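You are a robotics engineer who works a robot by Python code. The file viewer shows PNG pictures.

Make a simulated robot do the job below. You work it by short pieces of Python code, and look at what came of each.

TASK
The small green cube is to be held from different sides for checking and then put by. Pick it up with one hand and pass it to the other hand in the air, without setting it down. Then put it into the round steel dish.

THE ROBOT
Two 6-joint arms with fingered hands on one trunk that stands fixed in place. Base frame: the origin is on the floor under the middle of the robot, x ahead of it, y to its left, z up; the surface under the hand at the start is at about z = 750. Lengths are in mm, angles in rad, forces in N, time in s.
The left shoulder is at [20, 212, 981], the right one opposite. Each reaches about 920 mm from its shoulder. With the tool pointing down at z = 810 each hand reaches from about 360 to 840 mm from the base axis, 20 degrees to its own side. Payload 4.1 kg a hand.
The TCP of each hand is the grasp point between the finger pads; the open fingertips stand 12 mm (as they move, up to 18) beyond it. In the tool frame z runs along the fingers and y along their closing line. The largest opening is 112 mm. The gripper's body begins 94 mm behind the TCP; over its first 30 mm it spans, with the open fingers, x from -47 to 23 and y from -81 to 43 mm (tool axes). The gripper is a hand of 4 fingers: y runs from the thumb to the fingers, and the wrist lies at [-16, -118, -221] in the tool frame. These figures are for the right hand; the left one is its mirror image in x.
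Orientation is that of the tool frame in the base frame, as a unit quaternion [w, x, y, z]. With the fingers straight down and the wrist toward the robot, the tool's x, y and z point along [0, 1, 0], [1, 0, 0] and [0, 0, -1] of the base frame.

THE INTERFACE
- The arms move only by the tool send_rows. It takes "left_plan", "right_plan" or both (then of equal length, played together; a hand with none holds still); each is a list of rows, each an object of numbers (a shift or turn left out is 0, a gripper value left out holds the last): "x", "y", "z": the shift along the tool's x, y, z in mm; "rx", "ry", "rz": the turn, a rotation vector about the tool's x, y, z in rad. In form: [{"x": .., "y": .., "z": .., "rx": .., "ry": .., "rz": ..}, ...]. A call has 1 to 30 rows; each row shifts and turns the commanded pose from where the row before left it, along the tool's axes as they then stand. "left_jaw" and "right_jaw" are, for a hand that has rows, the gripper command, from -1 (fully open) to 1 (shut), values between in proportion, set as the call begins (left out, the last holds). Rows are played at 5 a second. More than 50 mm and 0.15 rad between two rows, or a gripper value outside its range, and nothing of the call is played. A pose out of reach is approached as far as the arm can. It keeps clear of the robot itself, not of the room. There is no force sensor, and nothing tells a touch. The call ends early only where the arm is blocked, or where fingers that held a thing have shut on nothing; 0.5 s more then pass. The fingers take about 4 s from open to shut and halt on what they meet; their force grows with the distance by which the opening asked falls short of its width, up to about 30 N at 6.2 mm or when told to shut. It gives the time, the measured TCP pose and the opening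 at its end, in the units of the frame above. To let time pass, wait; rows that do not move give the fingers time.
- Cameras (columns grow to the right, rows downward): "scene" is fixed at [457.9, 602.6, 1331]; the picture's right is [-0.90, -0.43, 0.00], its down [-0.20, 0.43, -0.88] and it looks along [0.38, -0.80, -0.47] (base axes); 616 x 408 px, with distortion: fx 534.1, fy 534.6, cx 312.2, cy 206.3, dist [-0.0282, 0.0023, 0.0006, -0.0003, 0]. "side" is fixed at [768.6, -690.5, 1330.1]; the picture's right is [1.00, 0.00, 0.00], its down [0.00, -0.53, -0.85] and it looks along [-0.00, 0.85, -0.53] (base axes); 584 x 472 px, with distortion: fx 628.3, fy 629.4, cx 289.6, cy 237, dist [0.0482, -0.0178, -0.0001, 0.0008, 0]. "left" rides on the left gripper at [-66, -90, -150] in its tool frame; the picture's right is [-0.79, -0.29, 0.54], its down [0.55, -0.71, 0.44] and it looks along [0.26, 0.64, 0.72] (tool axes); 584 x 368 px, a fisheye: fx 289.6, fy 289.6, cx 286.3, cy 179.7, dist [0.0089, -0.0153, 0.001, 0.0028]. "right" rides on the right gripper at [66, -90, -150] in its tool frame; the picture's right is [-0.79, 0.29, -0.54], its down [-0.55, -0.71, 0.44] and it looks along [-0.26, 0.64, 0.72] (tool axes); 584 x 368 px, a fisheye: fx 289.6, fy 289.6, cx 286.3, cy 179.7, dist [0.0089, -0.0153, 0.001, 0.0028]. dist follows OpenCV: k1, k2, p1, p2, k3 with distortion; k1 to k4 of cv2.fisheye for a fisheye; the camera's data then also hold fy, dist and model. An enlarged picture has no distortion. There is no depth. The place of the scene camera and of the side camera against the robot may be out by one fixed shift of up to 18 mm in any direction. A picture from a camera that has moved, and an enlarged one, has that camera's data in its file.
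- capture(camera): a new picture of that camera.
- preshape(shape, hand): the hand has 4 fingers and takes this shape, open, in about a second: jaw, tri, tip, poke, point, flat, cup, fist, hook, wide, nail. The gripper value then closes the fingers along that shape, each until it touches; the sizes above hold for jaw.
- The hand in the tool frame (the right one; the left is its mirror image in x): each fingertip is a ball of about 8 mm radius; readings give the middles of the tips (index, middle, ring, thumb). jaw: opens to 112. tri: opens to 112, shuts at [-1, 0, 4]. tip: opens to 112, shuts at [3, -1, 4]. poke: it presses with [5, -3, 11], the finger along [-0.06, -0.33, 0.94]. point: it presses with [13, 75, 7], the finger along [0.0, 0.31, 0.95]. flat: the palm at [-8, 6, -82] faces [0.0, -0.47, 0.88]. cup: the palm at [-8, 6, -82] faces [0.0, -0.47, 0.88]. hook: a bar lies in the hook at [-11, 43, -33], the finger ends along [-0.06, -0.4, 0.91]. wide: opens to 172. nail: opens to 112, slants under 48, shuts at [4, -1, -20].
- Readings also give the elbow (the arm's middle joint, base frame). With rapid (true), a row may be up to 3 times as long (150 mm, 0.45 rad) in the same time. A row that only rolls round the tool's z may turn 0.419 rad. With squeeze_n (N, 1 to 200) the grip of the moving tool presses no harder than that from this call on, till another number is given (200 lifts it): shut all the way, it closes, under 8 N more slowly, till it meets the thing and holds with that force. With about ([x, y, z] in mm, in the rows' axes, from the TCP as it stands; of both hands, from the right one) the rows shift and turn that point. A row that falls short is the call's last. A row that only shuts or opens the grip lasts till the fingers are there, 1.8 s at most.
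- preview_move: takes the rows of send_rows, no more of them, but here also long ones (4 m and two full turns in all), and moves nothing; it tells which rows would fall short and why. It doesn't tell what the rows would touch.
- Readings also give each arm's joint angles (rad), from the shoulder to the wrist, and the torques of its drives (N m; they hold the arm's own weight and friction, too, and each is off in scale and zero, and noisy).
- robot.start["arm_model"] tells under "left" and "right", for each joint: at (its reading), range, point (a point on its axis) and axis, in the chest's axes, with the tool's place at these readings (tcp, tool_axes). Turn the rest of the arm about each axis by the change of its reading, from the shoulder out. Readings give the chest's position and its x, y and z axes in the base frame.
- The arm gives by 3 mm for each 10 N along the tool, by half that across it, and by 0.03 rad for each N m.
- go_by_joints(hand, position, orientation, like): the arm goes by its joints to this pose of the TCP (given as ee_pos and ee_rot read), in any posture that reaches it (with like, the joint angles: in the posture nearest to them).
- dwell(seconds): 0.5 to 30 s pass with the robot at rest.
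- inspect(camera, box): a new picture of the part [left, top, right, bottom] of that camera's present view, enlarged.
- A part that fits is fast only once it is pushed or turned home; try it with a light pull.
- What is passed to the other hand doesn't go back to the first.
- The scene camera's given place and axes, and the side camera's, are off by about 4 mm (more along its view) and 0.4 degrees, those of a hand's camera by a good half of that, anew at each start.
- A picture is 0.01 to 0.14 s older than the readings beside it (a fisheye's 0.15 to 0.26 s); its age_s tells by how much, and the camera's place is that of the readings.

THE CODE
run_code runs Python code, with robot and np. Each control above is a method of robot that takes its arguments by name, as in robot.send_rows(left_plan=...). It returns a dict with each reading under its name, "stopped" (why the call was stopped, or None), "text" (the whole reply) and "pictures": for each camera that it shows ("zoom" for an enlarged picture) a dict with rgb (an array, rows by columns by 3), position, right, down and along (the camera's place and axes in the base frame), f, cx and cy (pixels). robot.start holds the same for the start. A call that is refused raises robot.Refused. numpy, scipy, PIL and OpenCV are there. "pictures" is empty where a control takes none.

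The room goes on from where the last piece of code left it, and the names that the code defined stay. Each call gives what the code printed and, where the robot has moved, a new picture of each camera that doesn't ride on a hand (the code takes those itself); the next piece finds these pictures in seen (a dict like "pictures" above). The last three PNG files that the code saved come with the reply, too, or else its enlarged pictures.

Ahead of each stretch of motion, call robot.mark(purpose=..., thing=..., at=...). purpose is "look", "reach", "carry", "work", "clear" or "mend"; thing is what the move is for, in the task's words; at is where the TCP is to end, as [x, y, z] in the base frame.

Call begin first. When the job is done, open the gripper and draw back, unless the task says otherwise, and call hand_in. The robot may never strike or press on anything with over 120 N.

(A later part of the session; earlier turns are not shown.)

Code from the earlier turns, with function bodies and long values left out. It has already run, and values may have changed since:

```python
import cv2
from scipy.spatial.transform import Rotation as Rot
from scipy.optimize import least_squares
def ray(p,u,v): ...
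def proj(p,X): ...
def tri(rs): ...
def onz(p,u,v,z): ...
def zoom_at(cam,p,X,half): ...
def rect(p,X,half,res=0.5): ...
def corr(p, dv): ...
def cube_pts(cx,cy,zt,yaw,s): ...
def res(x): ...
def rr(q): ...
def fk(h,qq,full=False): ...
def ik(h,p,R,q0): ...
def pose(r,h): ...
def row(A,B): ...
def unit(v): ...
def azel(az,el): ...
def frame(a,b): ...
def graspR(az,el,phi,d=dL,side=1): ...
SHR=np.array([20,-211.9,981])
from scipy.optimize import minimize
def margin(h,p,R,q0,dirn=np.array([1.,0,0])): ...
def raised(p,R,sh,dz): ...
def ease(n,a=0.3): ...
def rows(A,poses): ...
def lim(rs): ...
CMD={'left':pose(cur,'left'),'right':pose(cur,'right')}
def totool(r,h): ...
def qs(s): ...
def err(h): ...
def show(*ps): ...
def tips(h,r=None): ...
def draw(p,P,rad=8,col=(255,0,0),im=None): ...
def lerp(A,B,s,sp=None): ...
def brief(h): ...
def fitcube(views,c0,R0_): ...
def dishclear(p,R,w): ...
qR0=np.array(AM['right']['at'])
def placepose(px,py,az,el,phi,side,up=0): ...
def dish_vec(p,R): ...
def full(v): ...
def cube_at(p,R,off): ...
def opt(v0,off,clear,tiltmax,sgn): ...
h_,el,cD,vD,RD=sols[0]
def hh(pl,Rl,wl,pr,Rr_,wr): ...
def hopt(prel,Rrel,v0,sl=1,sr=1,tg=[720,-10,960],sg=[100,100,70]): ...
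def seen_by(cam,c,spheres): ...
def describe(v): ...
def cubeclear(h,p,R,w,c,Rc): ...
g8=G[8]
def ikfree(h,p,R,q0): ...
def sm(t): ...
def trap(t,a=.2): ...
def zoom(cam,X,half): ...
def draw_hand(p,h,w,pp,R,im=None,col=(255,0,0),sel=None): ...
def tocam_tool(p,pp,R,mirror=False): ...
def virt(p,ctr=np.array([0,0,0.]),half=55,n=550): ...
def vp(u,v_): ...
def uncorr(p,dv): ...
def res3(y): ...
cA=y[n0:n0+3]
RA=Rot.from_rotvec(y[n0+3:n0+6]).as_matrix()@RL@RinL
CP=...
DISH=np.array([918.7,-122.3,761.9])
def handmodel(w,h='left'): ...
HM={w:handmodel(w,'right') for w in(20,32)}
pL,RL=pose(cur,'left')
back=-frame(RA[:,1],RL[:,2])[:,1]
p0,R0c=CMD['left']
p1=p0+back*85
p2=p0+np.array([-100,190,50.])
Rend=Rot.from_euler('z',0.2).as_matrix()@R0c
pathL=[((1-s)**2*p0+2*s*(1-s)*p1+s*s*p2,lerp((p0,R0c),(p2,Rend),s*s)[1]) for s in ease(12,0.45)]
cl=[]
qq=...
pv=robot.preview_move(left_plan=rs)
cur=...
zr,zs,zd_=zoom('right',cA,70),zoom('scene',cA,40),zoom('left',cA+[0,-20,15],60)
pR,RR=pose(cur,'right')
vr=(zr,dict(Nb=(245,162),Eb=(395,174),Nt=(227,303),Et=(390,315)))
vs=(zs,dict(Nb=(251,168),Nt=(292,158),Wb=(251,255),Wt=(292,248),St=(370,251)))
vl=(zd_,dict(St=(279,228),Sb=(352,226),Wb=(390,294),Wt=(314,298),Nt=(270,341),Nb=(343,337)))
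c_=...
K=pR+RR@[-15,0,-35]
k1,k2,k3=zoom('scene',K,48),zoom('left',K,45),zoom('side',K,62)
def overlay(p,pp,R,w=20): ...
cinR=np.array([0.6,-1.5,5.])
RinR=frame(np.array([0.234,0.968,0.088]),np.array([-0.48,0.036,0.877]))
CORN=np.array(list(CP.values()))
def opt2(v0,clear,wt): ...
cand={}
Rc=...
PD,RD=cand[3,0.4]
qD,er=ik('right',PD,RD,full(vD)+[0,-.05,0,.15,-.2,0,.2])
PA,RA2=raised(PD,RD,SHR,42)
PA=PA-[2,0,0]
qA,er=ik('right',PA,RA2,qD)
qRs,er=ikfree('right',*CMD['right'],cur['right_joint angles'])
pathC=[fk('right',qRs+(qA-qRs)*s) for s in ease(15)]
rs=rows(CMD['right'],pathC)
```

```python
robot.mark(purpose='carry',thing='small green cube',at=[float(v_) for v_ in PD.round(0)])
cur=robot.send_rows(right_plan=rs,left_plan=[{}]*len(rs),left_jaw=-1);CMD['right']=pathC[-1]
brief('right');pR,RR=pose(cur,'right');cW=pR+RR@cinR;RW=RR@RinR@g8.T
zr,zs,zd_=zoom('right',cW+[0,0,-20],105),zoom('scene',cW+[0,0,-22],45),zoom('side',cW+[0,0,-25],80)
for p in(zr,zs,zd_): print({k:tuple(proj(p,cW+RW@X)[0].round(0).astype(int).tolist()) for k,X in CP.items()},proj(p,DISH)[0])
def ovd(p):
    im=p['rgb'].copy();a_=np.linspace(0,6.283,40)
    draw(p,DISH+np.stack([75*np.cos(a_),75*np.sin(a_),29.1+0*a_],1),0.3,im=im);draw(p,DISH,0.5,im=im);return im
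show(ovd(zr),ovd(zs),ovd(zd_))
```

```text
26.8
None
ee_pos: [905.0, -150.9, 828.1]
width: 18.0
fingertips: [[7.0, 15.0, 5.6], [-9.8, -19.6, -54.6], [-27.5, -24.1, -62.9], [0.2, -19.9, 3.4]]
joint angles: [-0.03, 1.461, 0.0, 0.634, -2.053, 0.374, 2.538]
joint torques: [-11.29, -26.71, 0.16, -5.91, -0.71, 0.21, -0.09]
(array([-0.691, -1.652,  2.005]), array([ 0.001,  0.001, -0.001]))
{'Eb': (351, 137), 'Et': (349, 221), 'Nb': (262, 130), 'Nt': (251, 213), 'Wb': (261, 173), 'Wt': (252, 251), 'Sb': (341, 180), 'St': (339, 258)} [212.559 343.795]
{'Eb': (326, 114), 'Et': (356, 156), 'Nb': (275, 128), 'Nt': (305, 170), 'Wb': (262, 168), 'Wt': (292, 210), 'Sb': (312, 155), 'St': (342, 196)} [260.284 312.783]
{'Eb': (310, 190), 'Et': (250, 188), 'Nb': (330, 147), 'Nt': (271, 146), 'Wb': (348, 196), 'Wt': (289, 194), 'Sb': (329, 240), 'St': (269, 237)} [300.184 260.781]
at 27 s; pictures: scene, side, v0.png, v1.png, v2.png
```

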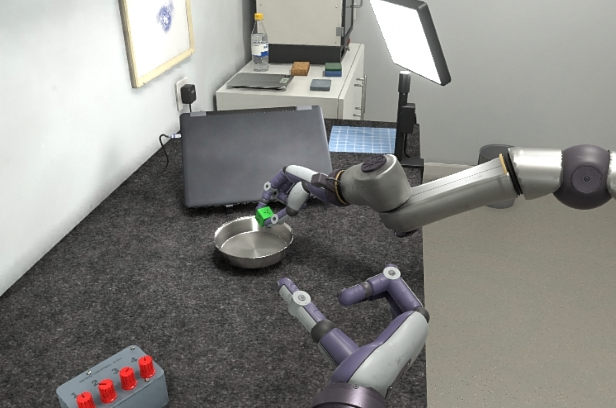

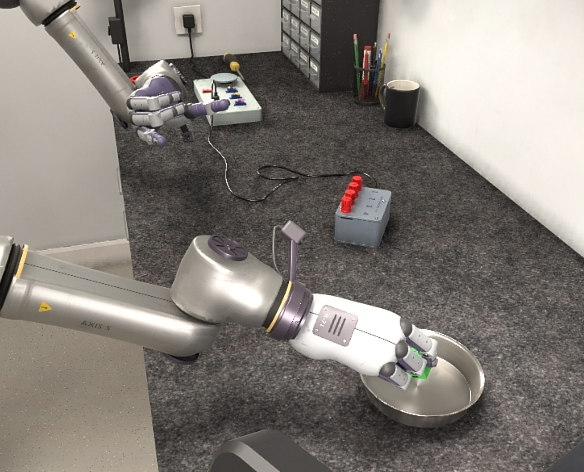

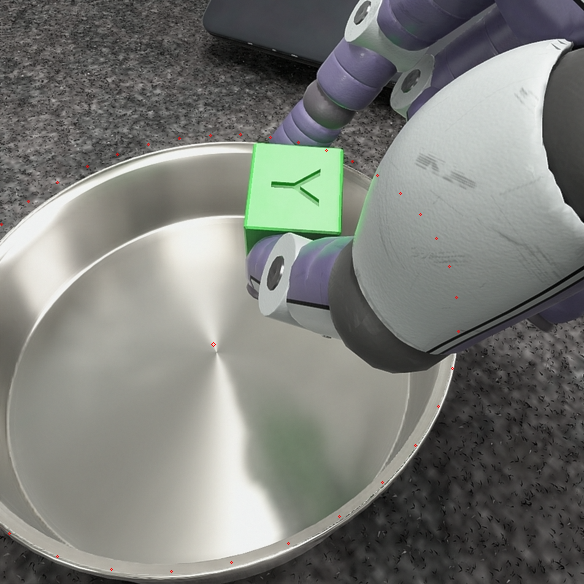

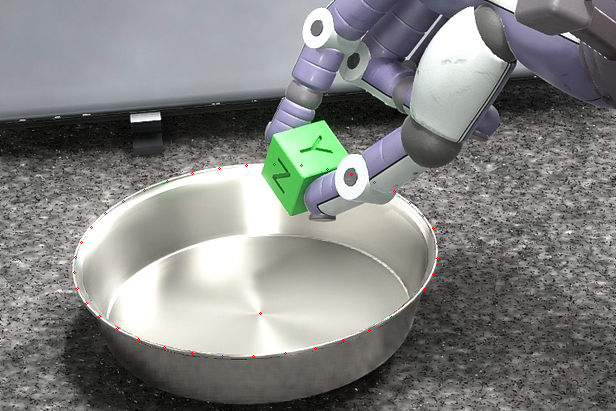

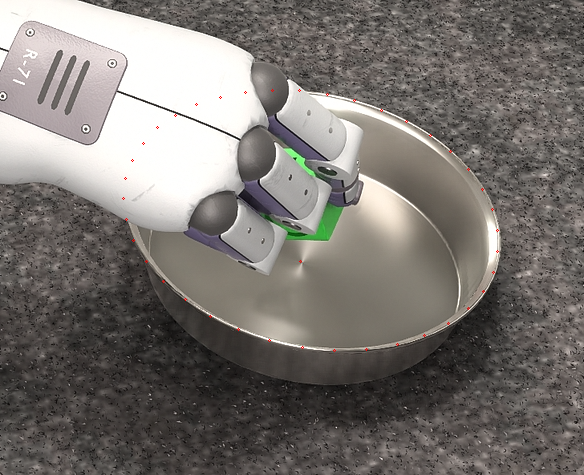

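```python
vr=(zr,dict(Nb=(254,142),Eb=(344,149),Nt=(243,227),Et=(341,235)))
vs=(zs,dict(Eb=(323,120),Nb=(272,134),Nt=(303,177),Wb=(261,174),Wt=(291,217)))
vd=(zd_,dict(Sb=(329,241)))
def fitdish(views):
    def f(c):
        r=[]
        for p,ctr,rim in views:
            s=np.linalg.norm(c-p['position'])/p['f']
            r+=list((proj(p,c)[0]-ctr)*s)+[np.linalg.norm(onz(p,*uv,c[2]+29.1)[:2]-c[:2])-75.06 for uv in rim]
        return r
    s=least_squares(f,DISH);print('res',np.round(s.fun,1));return s.x
d1=fitdish([(zr,(217,351),[(0,243),(60,191),(130,157),(200,143),(250,141),(455,365),(425,441),(380,499),(300,557),(230,580),(60,569),(0,526)])])
c1,Rc1=fitcube([vr],cW,RW);print('right cam: dish',d1,'cube',c1,'rel',c1-d1,RR.T@(c1-pR))
d2=fitdish([(zs,(261,313),[(73,270),(438,243)]),(zd_,(301,261),[(501,238),(335,351)])])
c2,Rc2=fitcube([vs,vd],cW,RW);print('fixed: dish',d2,'cube',c2,'rel',c2-d2,RR.T@(c2-pR))
print('model',cW,cW-DISH,np.degrees(Rot.from_matrix(Rc1@RW.T).as_rotvec()),np.degrees(Rot.from_matrix(Rc2@RW.T).as_rotvec()))
```

```text
res [ 0.1  0.2 -1.3 -0.1  0.8  0.1  0.5 -1.  -0.7  0.   0.9  0.9  0.6 -0.6]
rms 0.1454147141511078
right cam: dish [ 917.674 -123.335  758.67 ] cube [ 905.756 -145.305  822.164] rel [-11.918 -21.97   63.494] [ 0.699 -5.021  6.435]
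res [-0.4 -0.4  0.1  0.3  0.1  0.3  0.7  0. ]
rms 0.36608233208241403
fixed: dish [ 919.062 -122.808  761.904] cube [ 907.686 -146.935  822.144] rel [-11.376 -24.127  60.24 ] [ 0.311 -2.634  7.167]
model [ 907.258 -148.087  824.279] [-11.442 -25.787  62.379] [-0.518 -0.228 -0.238] [-1.608  0.538  0.254]
at 27 s; pictures: none, as the robot has not moved
```

```python
cinR=np.array([0.55,-4,6.5]);DISH=pR+RR@cinR-np.array([-11.6,-23,61.8]);print(DISH)
_hm=handmodel
def handmodel(w,h='left'):
    P,Rr=_hm(w,h);P=P.copy();P[:,1]-=2*np.clip((P[:,2]+100)/100,0,1);return P,Rr
HM={w:handmodel(w,'right') for w in(20,32)}
cand={}
for clr in(1.5,2.5):
  for wt in(0.4,0.7):
    s,(p,R,c,Rc,X)=opt2(vD,clr,wt);p=p-[2,0,0];cand[clr,wt]=(p,R)
    w,f=dish_vec(p,R);PP_=np.vstack([HM[20][0],HM[32][0]])
    print(clr,wt,'drop %.1f gap %.1f tilt %.1f'%(c[2]-DISH[2]-12.36,X[:,2].min()-DISH[2],np.degrees(np.arccos(-Rc[2,1]))),p,c,s.x,[np.round(dishclear(p,R,w_),1)[:2] for w_ in(18,30,34)])
PD,RD=cand[1.5,0.4];eR=err('right')[0]
tgt=(PD-0.5*eR,RD)
pathD=[lerp(CMD['right'],tgt,s) for s in ease(7,0.4)]
for p,R in pathD: print(p,np.round(dishclear(p+.5*eR,R,18),1),*ik('right',p,R,qD))
rs=rows(CMD['right'],pathD);print(lim(rs),robot.preview_move(right_plan=rs)['text'])
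```

```text
[ 918.037 -123.06   760.55 ]
1.5 0.4 drop 3.8 gap 0.0 tilt 15.5 [ 892.313 -148.157  782.189] [ 895.385 -142.881  776.752] [-0.067  1.587  0.442 -1.526  0.403  2.121] [array([1.9, 5.8]), array([1.8, 4.7]), array([1.1, 4.4])]
1.5 0.7 drop 3.9 gap 0.0 tilt 14.7 [ 891.014 -148.145  782.02 ] [ 894.23  -142.647  776.839] [-0.073  1.582  0.446 -1.482  0.418  2.141] [array([2.2, 6.6]), array([1.9, 5.8]), array([0.8, 5.5])]
2.5 0.4 drop 4.1 gap -0.0 tilt 18.7 [ 897.544 -150.677  782.684] [ 900.718 -145.68   777.009] [-0.048  1.608  0.421 -1.678  0.374  2.199] [array([2.2, 4.7]), array([2.8, 3.3]), array([2.2, 2.8])]
2.5 0.7 drop 4.1 gap 0.0 tilt 18.7 [ 897.54  -150.675  782.684] [ 900.715 -145.678  777.009] [-0.047  1.608  0.421 -1.679  0.374  2.201] [array([2.2, 4.7]), array([2.8, 3.3]), array([2.2, 2.8])]
[ 905.135 -149.167  824.179] [ 35.7  45.9 183. ] [-0.034  1.481  0.     0.602 -2.007  0.371  2.496] 2.7845367918100005e-13
[ 903.47  -148.922  818.444] [ 30.8  40.5 179.9] [-0.036  1.485  0.     0.604 -1.975  0.373  2.48 ] 2.4931890220802547e-13
[ 900.721 -148.517  808.968] [ 22.9  31.7 174.8] [-0.039  1.493  0.     0.604 -1.918  0.378  2.448] 4.5350249644671433e-13
[ 897.618 -148.061  798.276] [ 14.7  21.7 168.9] [-0.043  1.506  0.     0.597 -1.845  0.382  2.403] 3.5655334130494084e-13
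[ 894.871 -147.657  788.811] [  6.7  12.9 163.6] [-0.047  1.52   0.     0.583 -1.771  0.387  2.353] 1.435930616069848e-12
[ 893.211 -147.413  783.089] [  2.8   7.5 160.3] [-0.051  1.53   0.     0.569 -1.719  0.391  2.315] 5.028763092748799e-13
[ 892.659 -147.331  781.187] [  1.9   5.8 159.2] [-0.052  1.534  0.     0.563 -1.7    0.392  2.301] 4.925074800394086e-13
(np.float64(11.14293062727322), np.float64(0.035398944294225895)) every row is in reach
right fingertips at the last pose, as now bent (base frame): [[909.0, -152.0, 784.0], [844.0, -158.0, 814.0], [828.0, -169.0, 809.0], [880.0, -133.0, 775.0]]
at 27 s; pictures: scene, side
```

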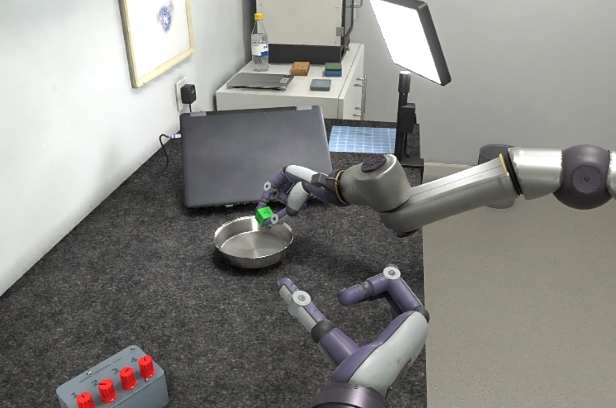

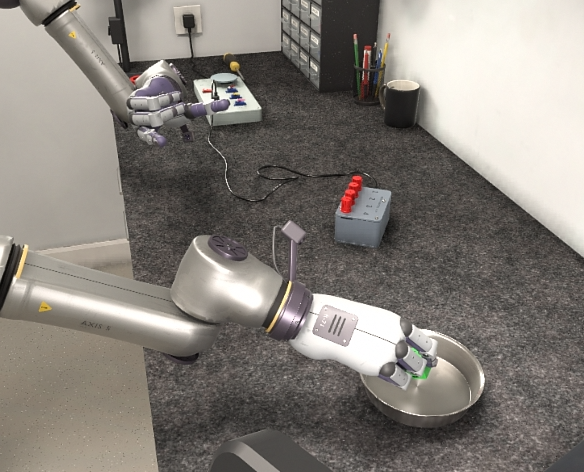

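```python
PD,RD=lerp(cand[1.5,0.4],cand[2.5,0.4],0.6)
tgt=(PD+[1.0,0.8,0.2],RD)
pathD=[lerp(CMD['right'],tgt,s) for s in ease(7,0.4)]
rs=rows(CMD['right'],pathD);pv=robot.preview_move(right_plan=rs);assert 'every row is in reach' in pv['text'],pv['text']
robot.mark(purpose='carry',thing='small green cube',at=[float(v_) for v_ in tgt[0].round(0)])
cur=robot.send_rows(right_plan=rs);CMD['right']=pathD[-1]
brief('right');pR,RR=pose(cur,'right');cW=pR+RR@cinR;RW=RR@RinR@g8.T
print('gap',(cW+CORN@RW.T)[:,2].min()-DISH[2],[np.round(dishclear(pR,RR,w_),1) for w_ in(18,30,34)])
zr,zs,zd_=zoom('right',cW,120),zoom('scene',cW+[0,0,5],45),zoom('side',cW,80)
for p in(zr,zs,zd_): print({k:tuple(proj(p,cW+RW@X)[0].round(0).astype(int).tolist()) for k,X in CP.items()},proj(p,DISH)[0])
show(zr,zs,zd_)
```

```text
28.5
None
ee_pos: [896.3, -149.6, 783.5]
width: 17.8
fingertips: [[7.0, 15.0, 5.6], [-9.8, -19.6, -54.6], [-27.5, -24.1, -62.9], [0.2, -19.9, 3.4]]
joint angles: [-0.04, 1.543, 0.0, 0.548, -1.787, 0.384, 2.339]
joint torques: [-10.96, -25.45, -0.04, -5.04, -0.77, 0.08, -0.2]
(array([-0.152, -0.731,  0.814]), array([-0.006, -0.002, -0.002]))
gap 0.9830242172608905 [array([  2.4,   6. , 154.4]), array([  3.5,   4.7, 154.4]), array([  2.8,   4.3, 154.4])]
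{'Eb': (350, 200), 'Et': (347, 274), 'Nb': (273, 194), 'Nt': (263, 267), 'Wb': (274, 230), 'Wt': (265, 298), 'Sb': (343, 235), 'St': (340, 304)} [227.777 265.393]
{'Eb': (327, 169), 'Et': (356, 209), 'Nb': (276, 183), 'Nt': (305, 223), 'Wb': (266, 224), 'Wt': (294, 264), 'Sb': (316, 211), 'St': (345, 250)} [244.334 264.662]
{'Eb': (305, 242), 'Et': (247, 233), 'Nb': (327, 199), 'Nt': (270, 191), 'Wb': (339, 246), 'Wt': (283, 237), 'Sb': (318, 289), 'St': (261, 279)} [331.333 231.875]
at 29 s; pictures: scene, side, v0.png, v1.png, v2.png
```

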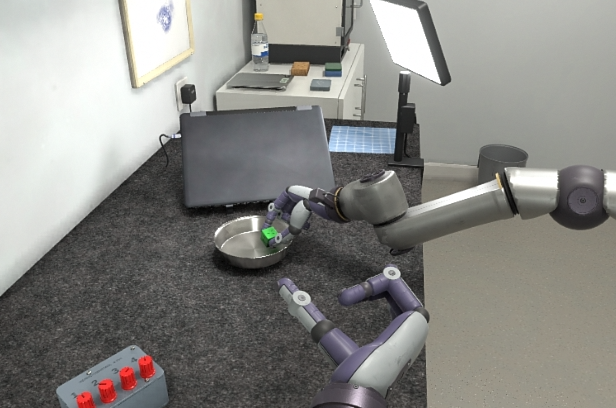

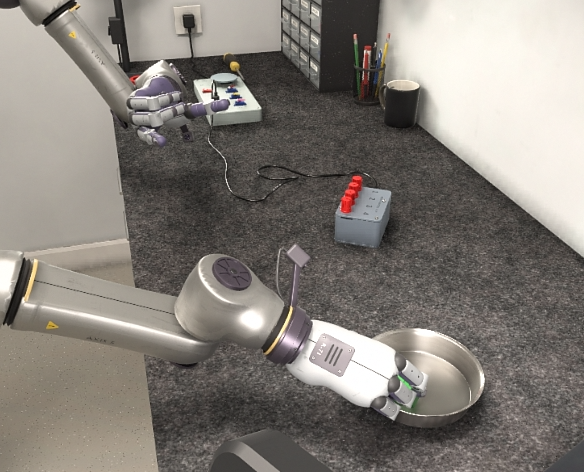

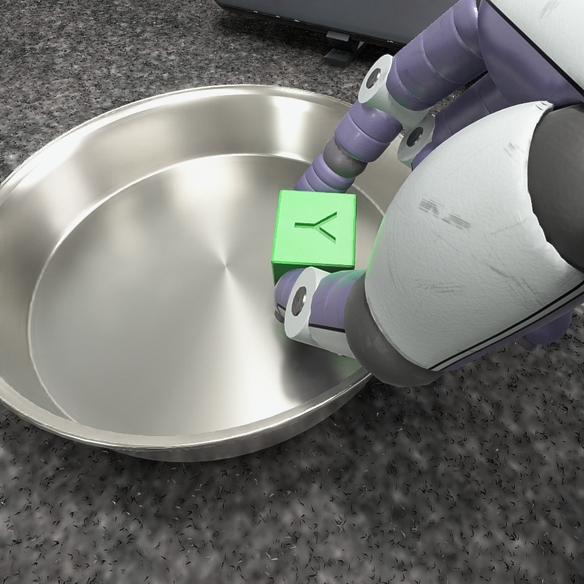

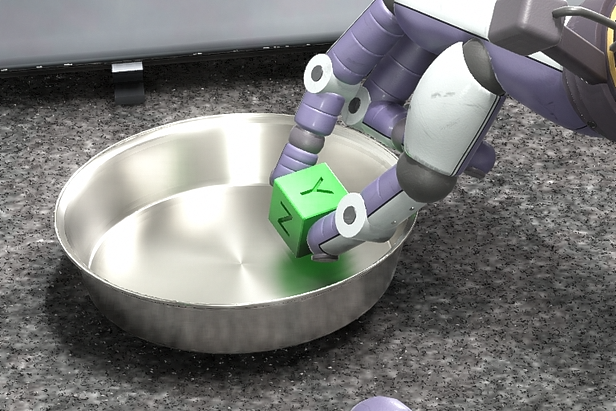

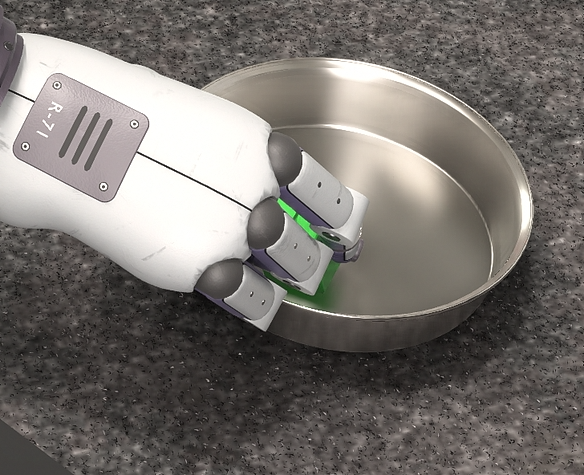

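```python
c1,Rc1=fitcube([(zr,dict(Nb=(279,189),Eb=(357,194),Nt=(271,263),Et=(354,269)))],cW,RW)
c2,Rc2=fitcube([(zs,dict(Eb=(325,162),Nb=(275,178),Nt=(305,218),Wb=(267,219),Wt=(297,258))),(zd_,dict(Sb=(319,292)))],cW,RW)
print(c1,(c1+CORN@Rc1.T)[:,2].min()-DISH[2],c2,(c2+CORN@Rc2.T)[:,2].min()-d2[2],np.degrees(np.arccos(abs(Rc2[2]).max())))
print('dish now',fitdish([(zs,(241,263),[(54,218)]),(zd_,(334,232),[(535,209)])]),d2)
assert (c2+CORN@Rc2.T)[:,2].min()-d2[2]<5
robot.mark(purpose='clear',thing='small green cube',at=[float(v_) for v_ in pR.round(0)])
cur=robot.send_rows(right_plan=[{}],right_jaw=0.37)
brief('right')
zr,zs,zd_=zoom('right',cW,120),zoom('scene',cW+[0,0,5],45),zoom('side',cW,80)
show(zr,zs,zd_)
```

```text
rms 0.34975548681925367
rms 0.8427496562024163
[ 898.105 -147.496  778.871] 1.7547478471383329 [ 898.443 -147.014  779.384] 1.9190537779483066 16.092257465787426
res [ 0.   0.   0.1  0.7 -0.1  0.6]
dish now [ 919.726 -123.234  760.779] [ 919.062 -122.808  761.904]
30.0
None
ee_pos: [895.6, -151.6, 783.7]
width: 36.3
fingertips: [[7.9, 24.7, 5.1], [-10.6, -15.5, -35.9], [-26.3, -20.4, -46.1], [1.9, -28.6, 2.9]]
joint angles: [-0.04, 1.536, 0.0, 0.56, -1.794, 0.387, 2.347]
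joint torques: [-10.9, -24.38, 0.02, -4.92, -0.85, -0.03, -0.27]
(array([-0.852, -2.731,  1.014]), array([-0.005,  0.003, -0.003]))
at 30 s; pictures: scene, side, v0.png, v1.png, v2.png
```

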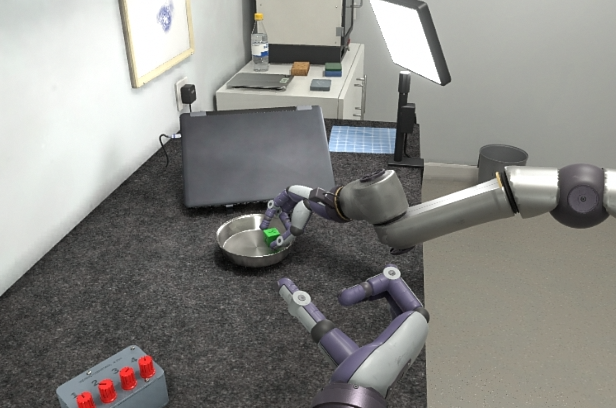

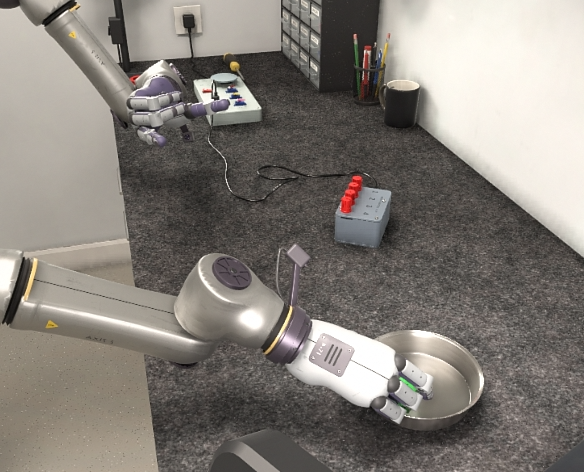

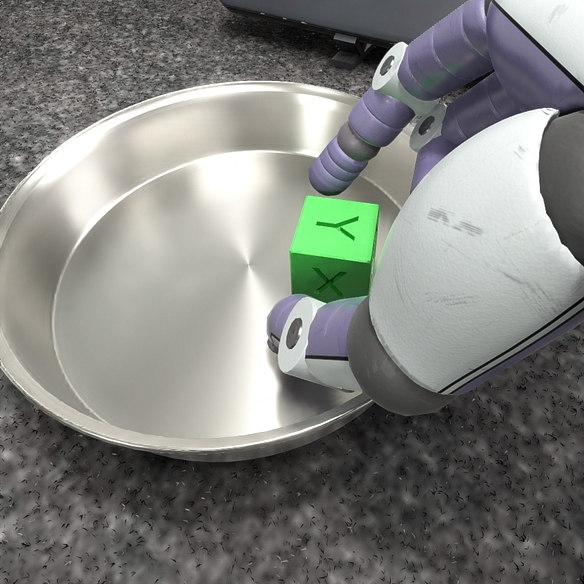

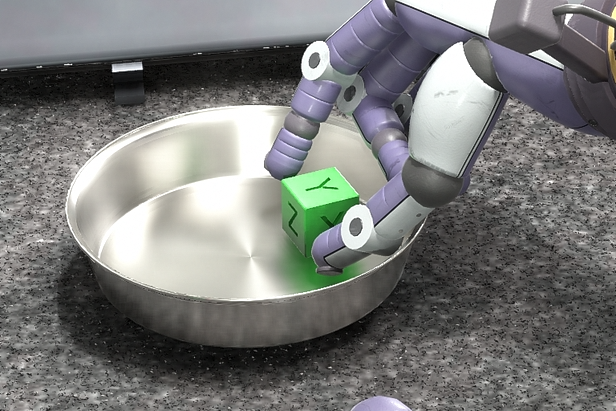

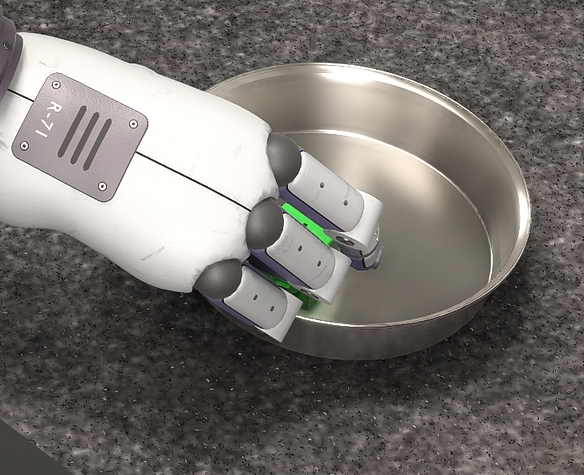

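```python
p0,R0c=CMD['right'];pU,RU=raised(p0,R0c,SHR,45);pU[0]=p0[0]+2
qU,er=ik('right',pU,RU,cur['right_joint angles']);print(qU,er)
up=[lerp((p0,R0c),(pU,RU),s) for s in(0.12,0.38,0.7,1)]
qE=qU+(qR0-qU)*0.68
back_=[fk('right',qU+(qE-qU)*s) for s in ease(13,0.25)]
print([p.round(0).tolist() for p,_ in back_],[round(dishclear(p,R,min(112,45+6*i))[0]) for i,(p,R) in enumerate(back_)])
rs=rows(CMD['right'],up+back_);pv=robot.preview_move(right_plan=rs);print(lim(rs),pv['text'])
assert 'every row is in reach' in pv['text'] and lim(rs)[0]<50 and lim(rs)[1]<.15
robot.mark(purpose='clear',thing='small green cube',at=[float(v_) for v_ in back_[-1][0].round(0)])
cur=robot.send_rows(right_plan=rs[:4]);CMD['right']=up[-1];print(cur['stopped'],err('right'))
if cur['stopped'] is None:
    cur=robot.send_rows(right_plan=rs[4:],right_jaw=-1);CMD['right']=back_[-1]
brief('right');print(cur['left_width'])
zs,zd_=zoom('scene',DISH+[0,0,10],45),zoom('side',DISH+[0,0,10],80)
show(zs,zd_)
```

```text
[-0.041  1.424  0.     0.703 -1.998  0.391  2.563] 2.850189832081476e-13
[[898.0, -150.0, 831.0], [895.0, -157.0, 839.0], [889.0, -168.0, 853.0], [879.0, -181.0, 870.0], [867.0, -194.0, 886.0], [851.0, -206.0, 902.0], [834.0, -217.0, 917.0], [814.0, -228.0, 930.0], [792.0, -237.0, 943.0], [768.0, -246.0, 955.0], [749.0, -252.0, 963.0], [736.0, -255.0, 967.0], [732.0, -256.0, 969.0]] [33, 35, 42, 56, 75, 97, 122, 148, 169, 186, 198, 206, 208]
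(np.float64(27.772404240125784), np.float64(0.07282341918313373)) every row is in reach
right fingertips at the last pose, as now bent (base frame): [[759.0, -256.0, 969.0], [708.0, -265.0, 1001.0], [697.0, -279.0, 1009.0], [705.0, -246.0, 963.0]]
None (array([-1.152, -0.376,  0.173]), array([-0.007, -0.004,  0.001]))
34.3
None
ee_pos: [732.2, -255.1, 971.7]
width: 107.6
fingertips: [[13.0, 61.2, 3.8], [-11.0, -15.4, -35.3], [-26.8, -21.7, -45.5], [-0.2, -63.2, 2.2]]
joint angles: [-0.094, 0.709, 0.0, 1.414, -1.173, 0.471, 1.22]
joint torques: [-9.39, -20.21, 0.05, -5.72, -1.49, -0.49, -0.06]
(array([-0.095,  1.197,  2.833]), array([-0.007, -0.001,  0.003]))
111.5
at 34 s; pictures: scene, side, v0.png, v1.png
```

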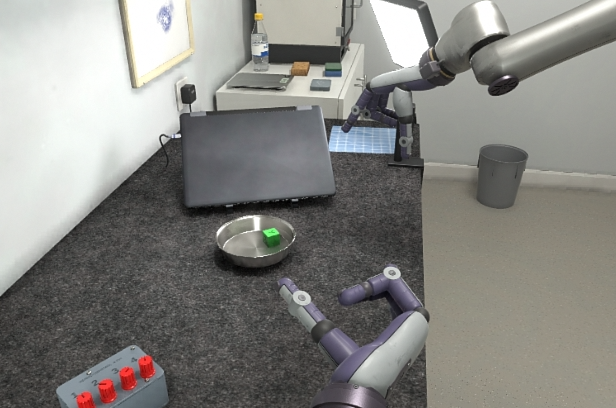

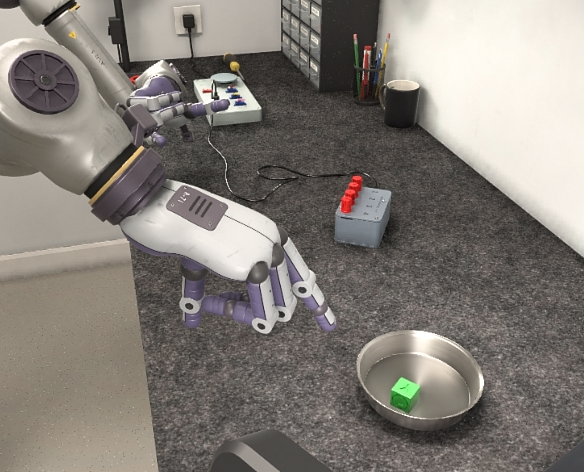

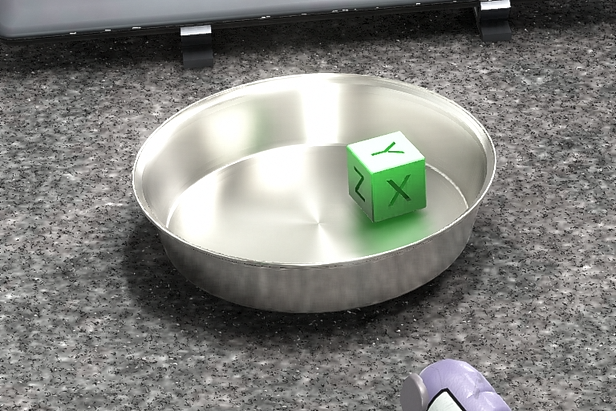

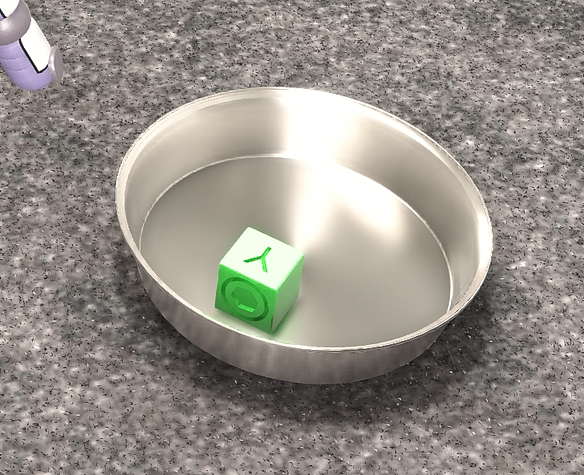

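```python
dn_=onz(zs,318,223,761.4);ct=tri([ray(zs,387,151),ray(zd_,261,259)])
print('dish',dn_,'shift',np.linalg.norm(dn_[:2]-[919.4,-122.9]),'cube top',ct,'from the middle',np.linalg.norm(ct[0][:2]-dn_[:2]))
```

```text
dish [ 917.338 -126.164  761.4  ] shift 3.8606657133823736 cube top (array([ 897.636, -152.137,  787.845]), [np.float64(0.03354232777734946), np.float64(0.03354232777758893)]) from the middle 32.60045566721159
at 34 s; pictures: none, as the robot has not moved
```

Request:
hand_in()

```text
Handed in.
```

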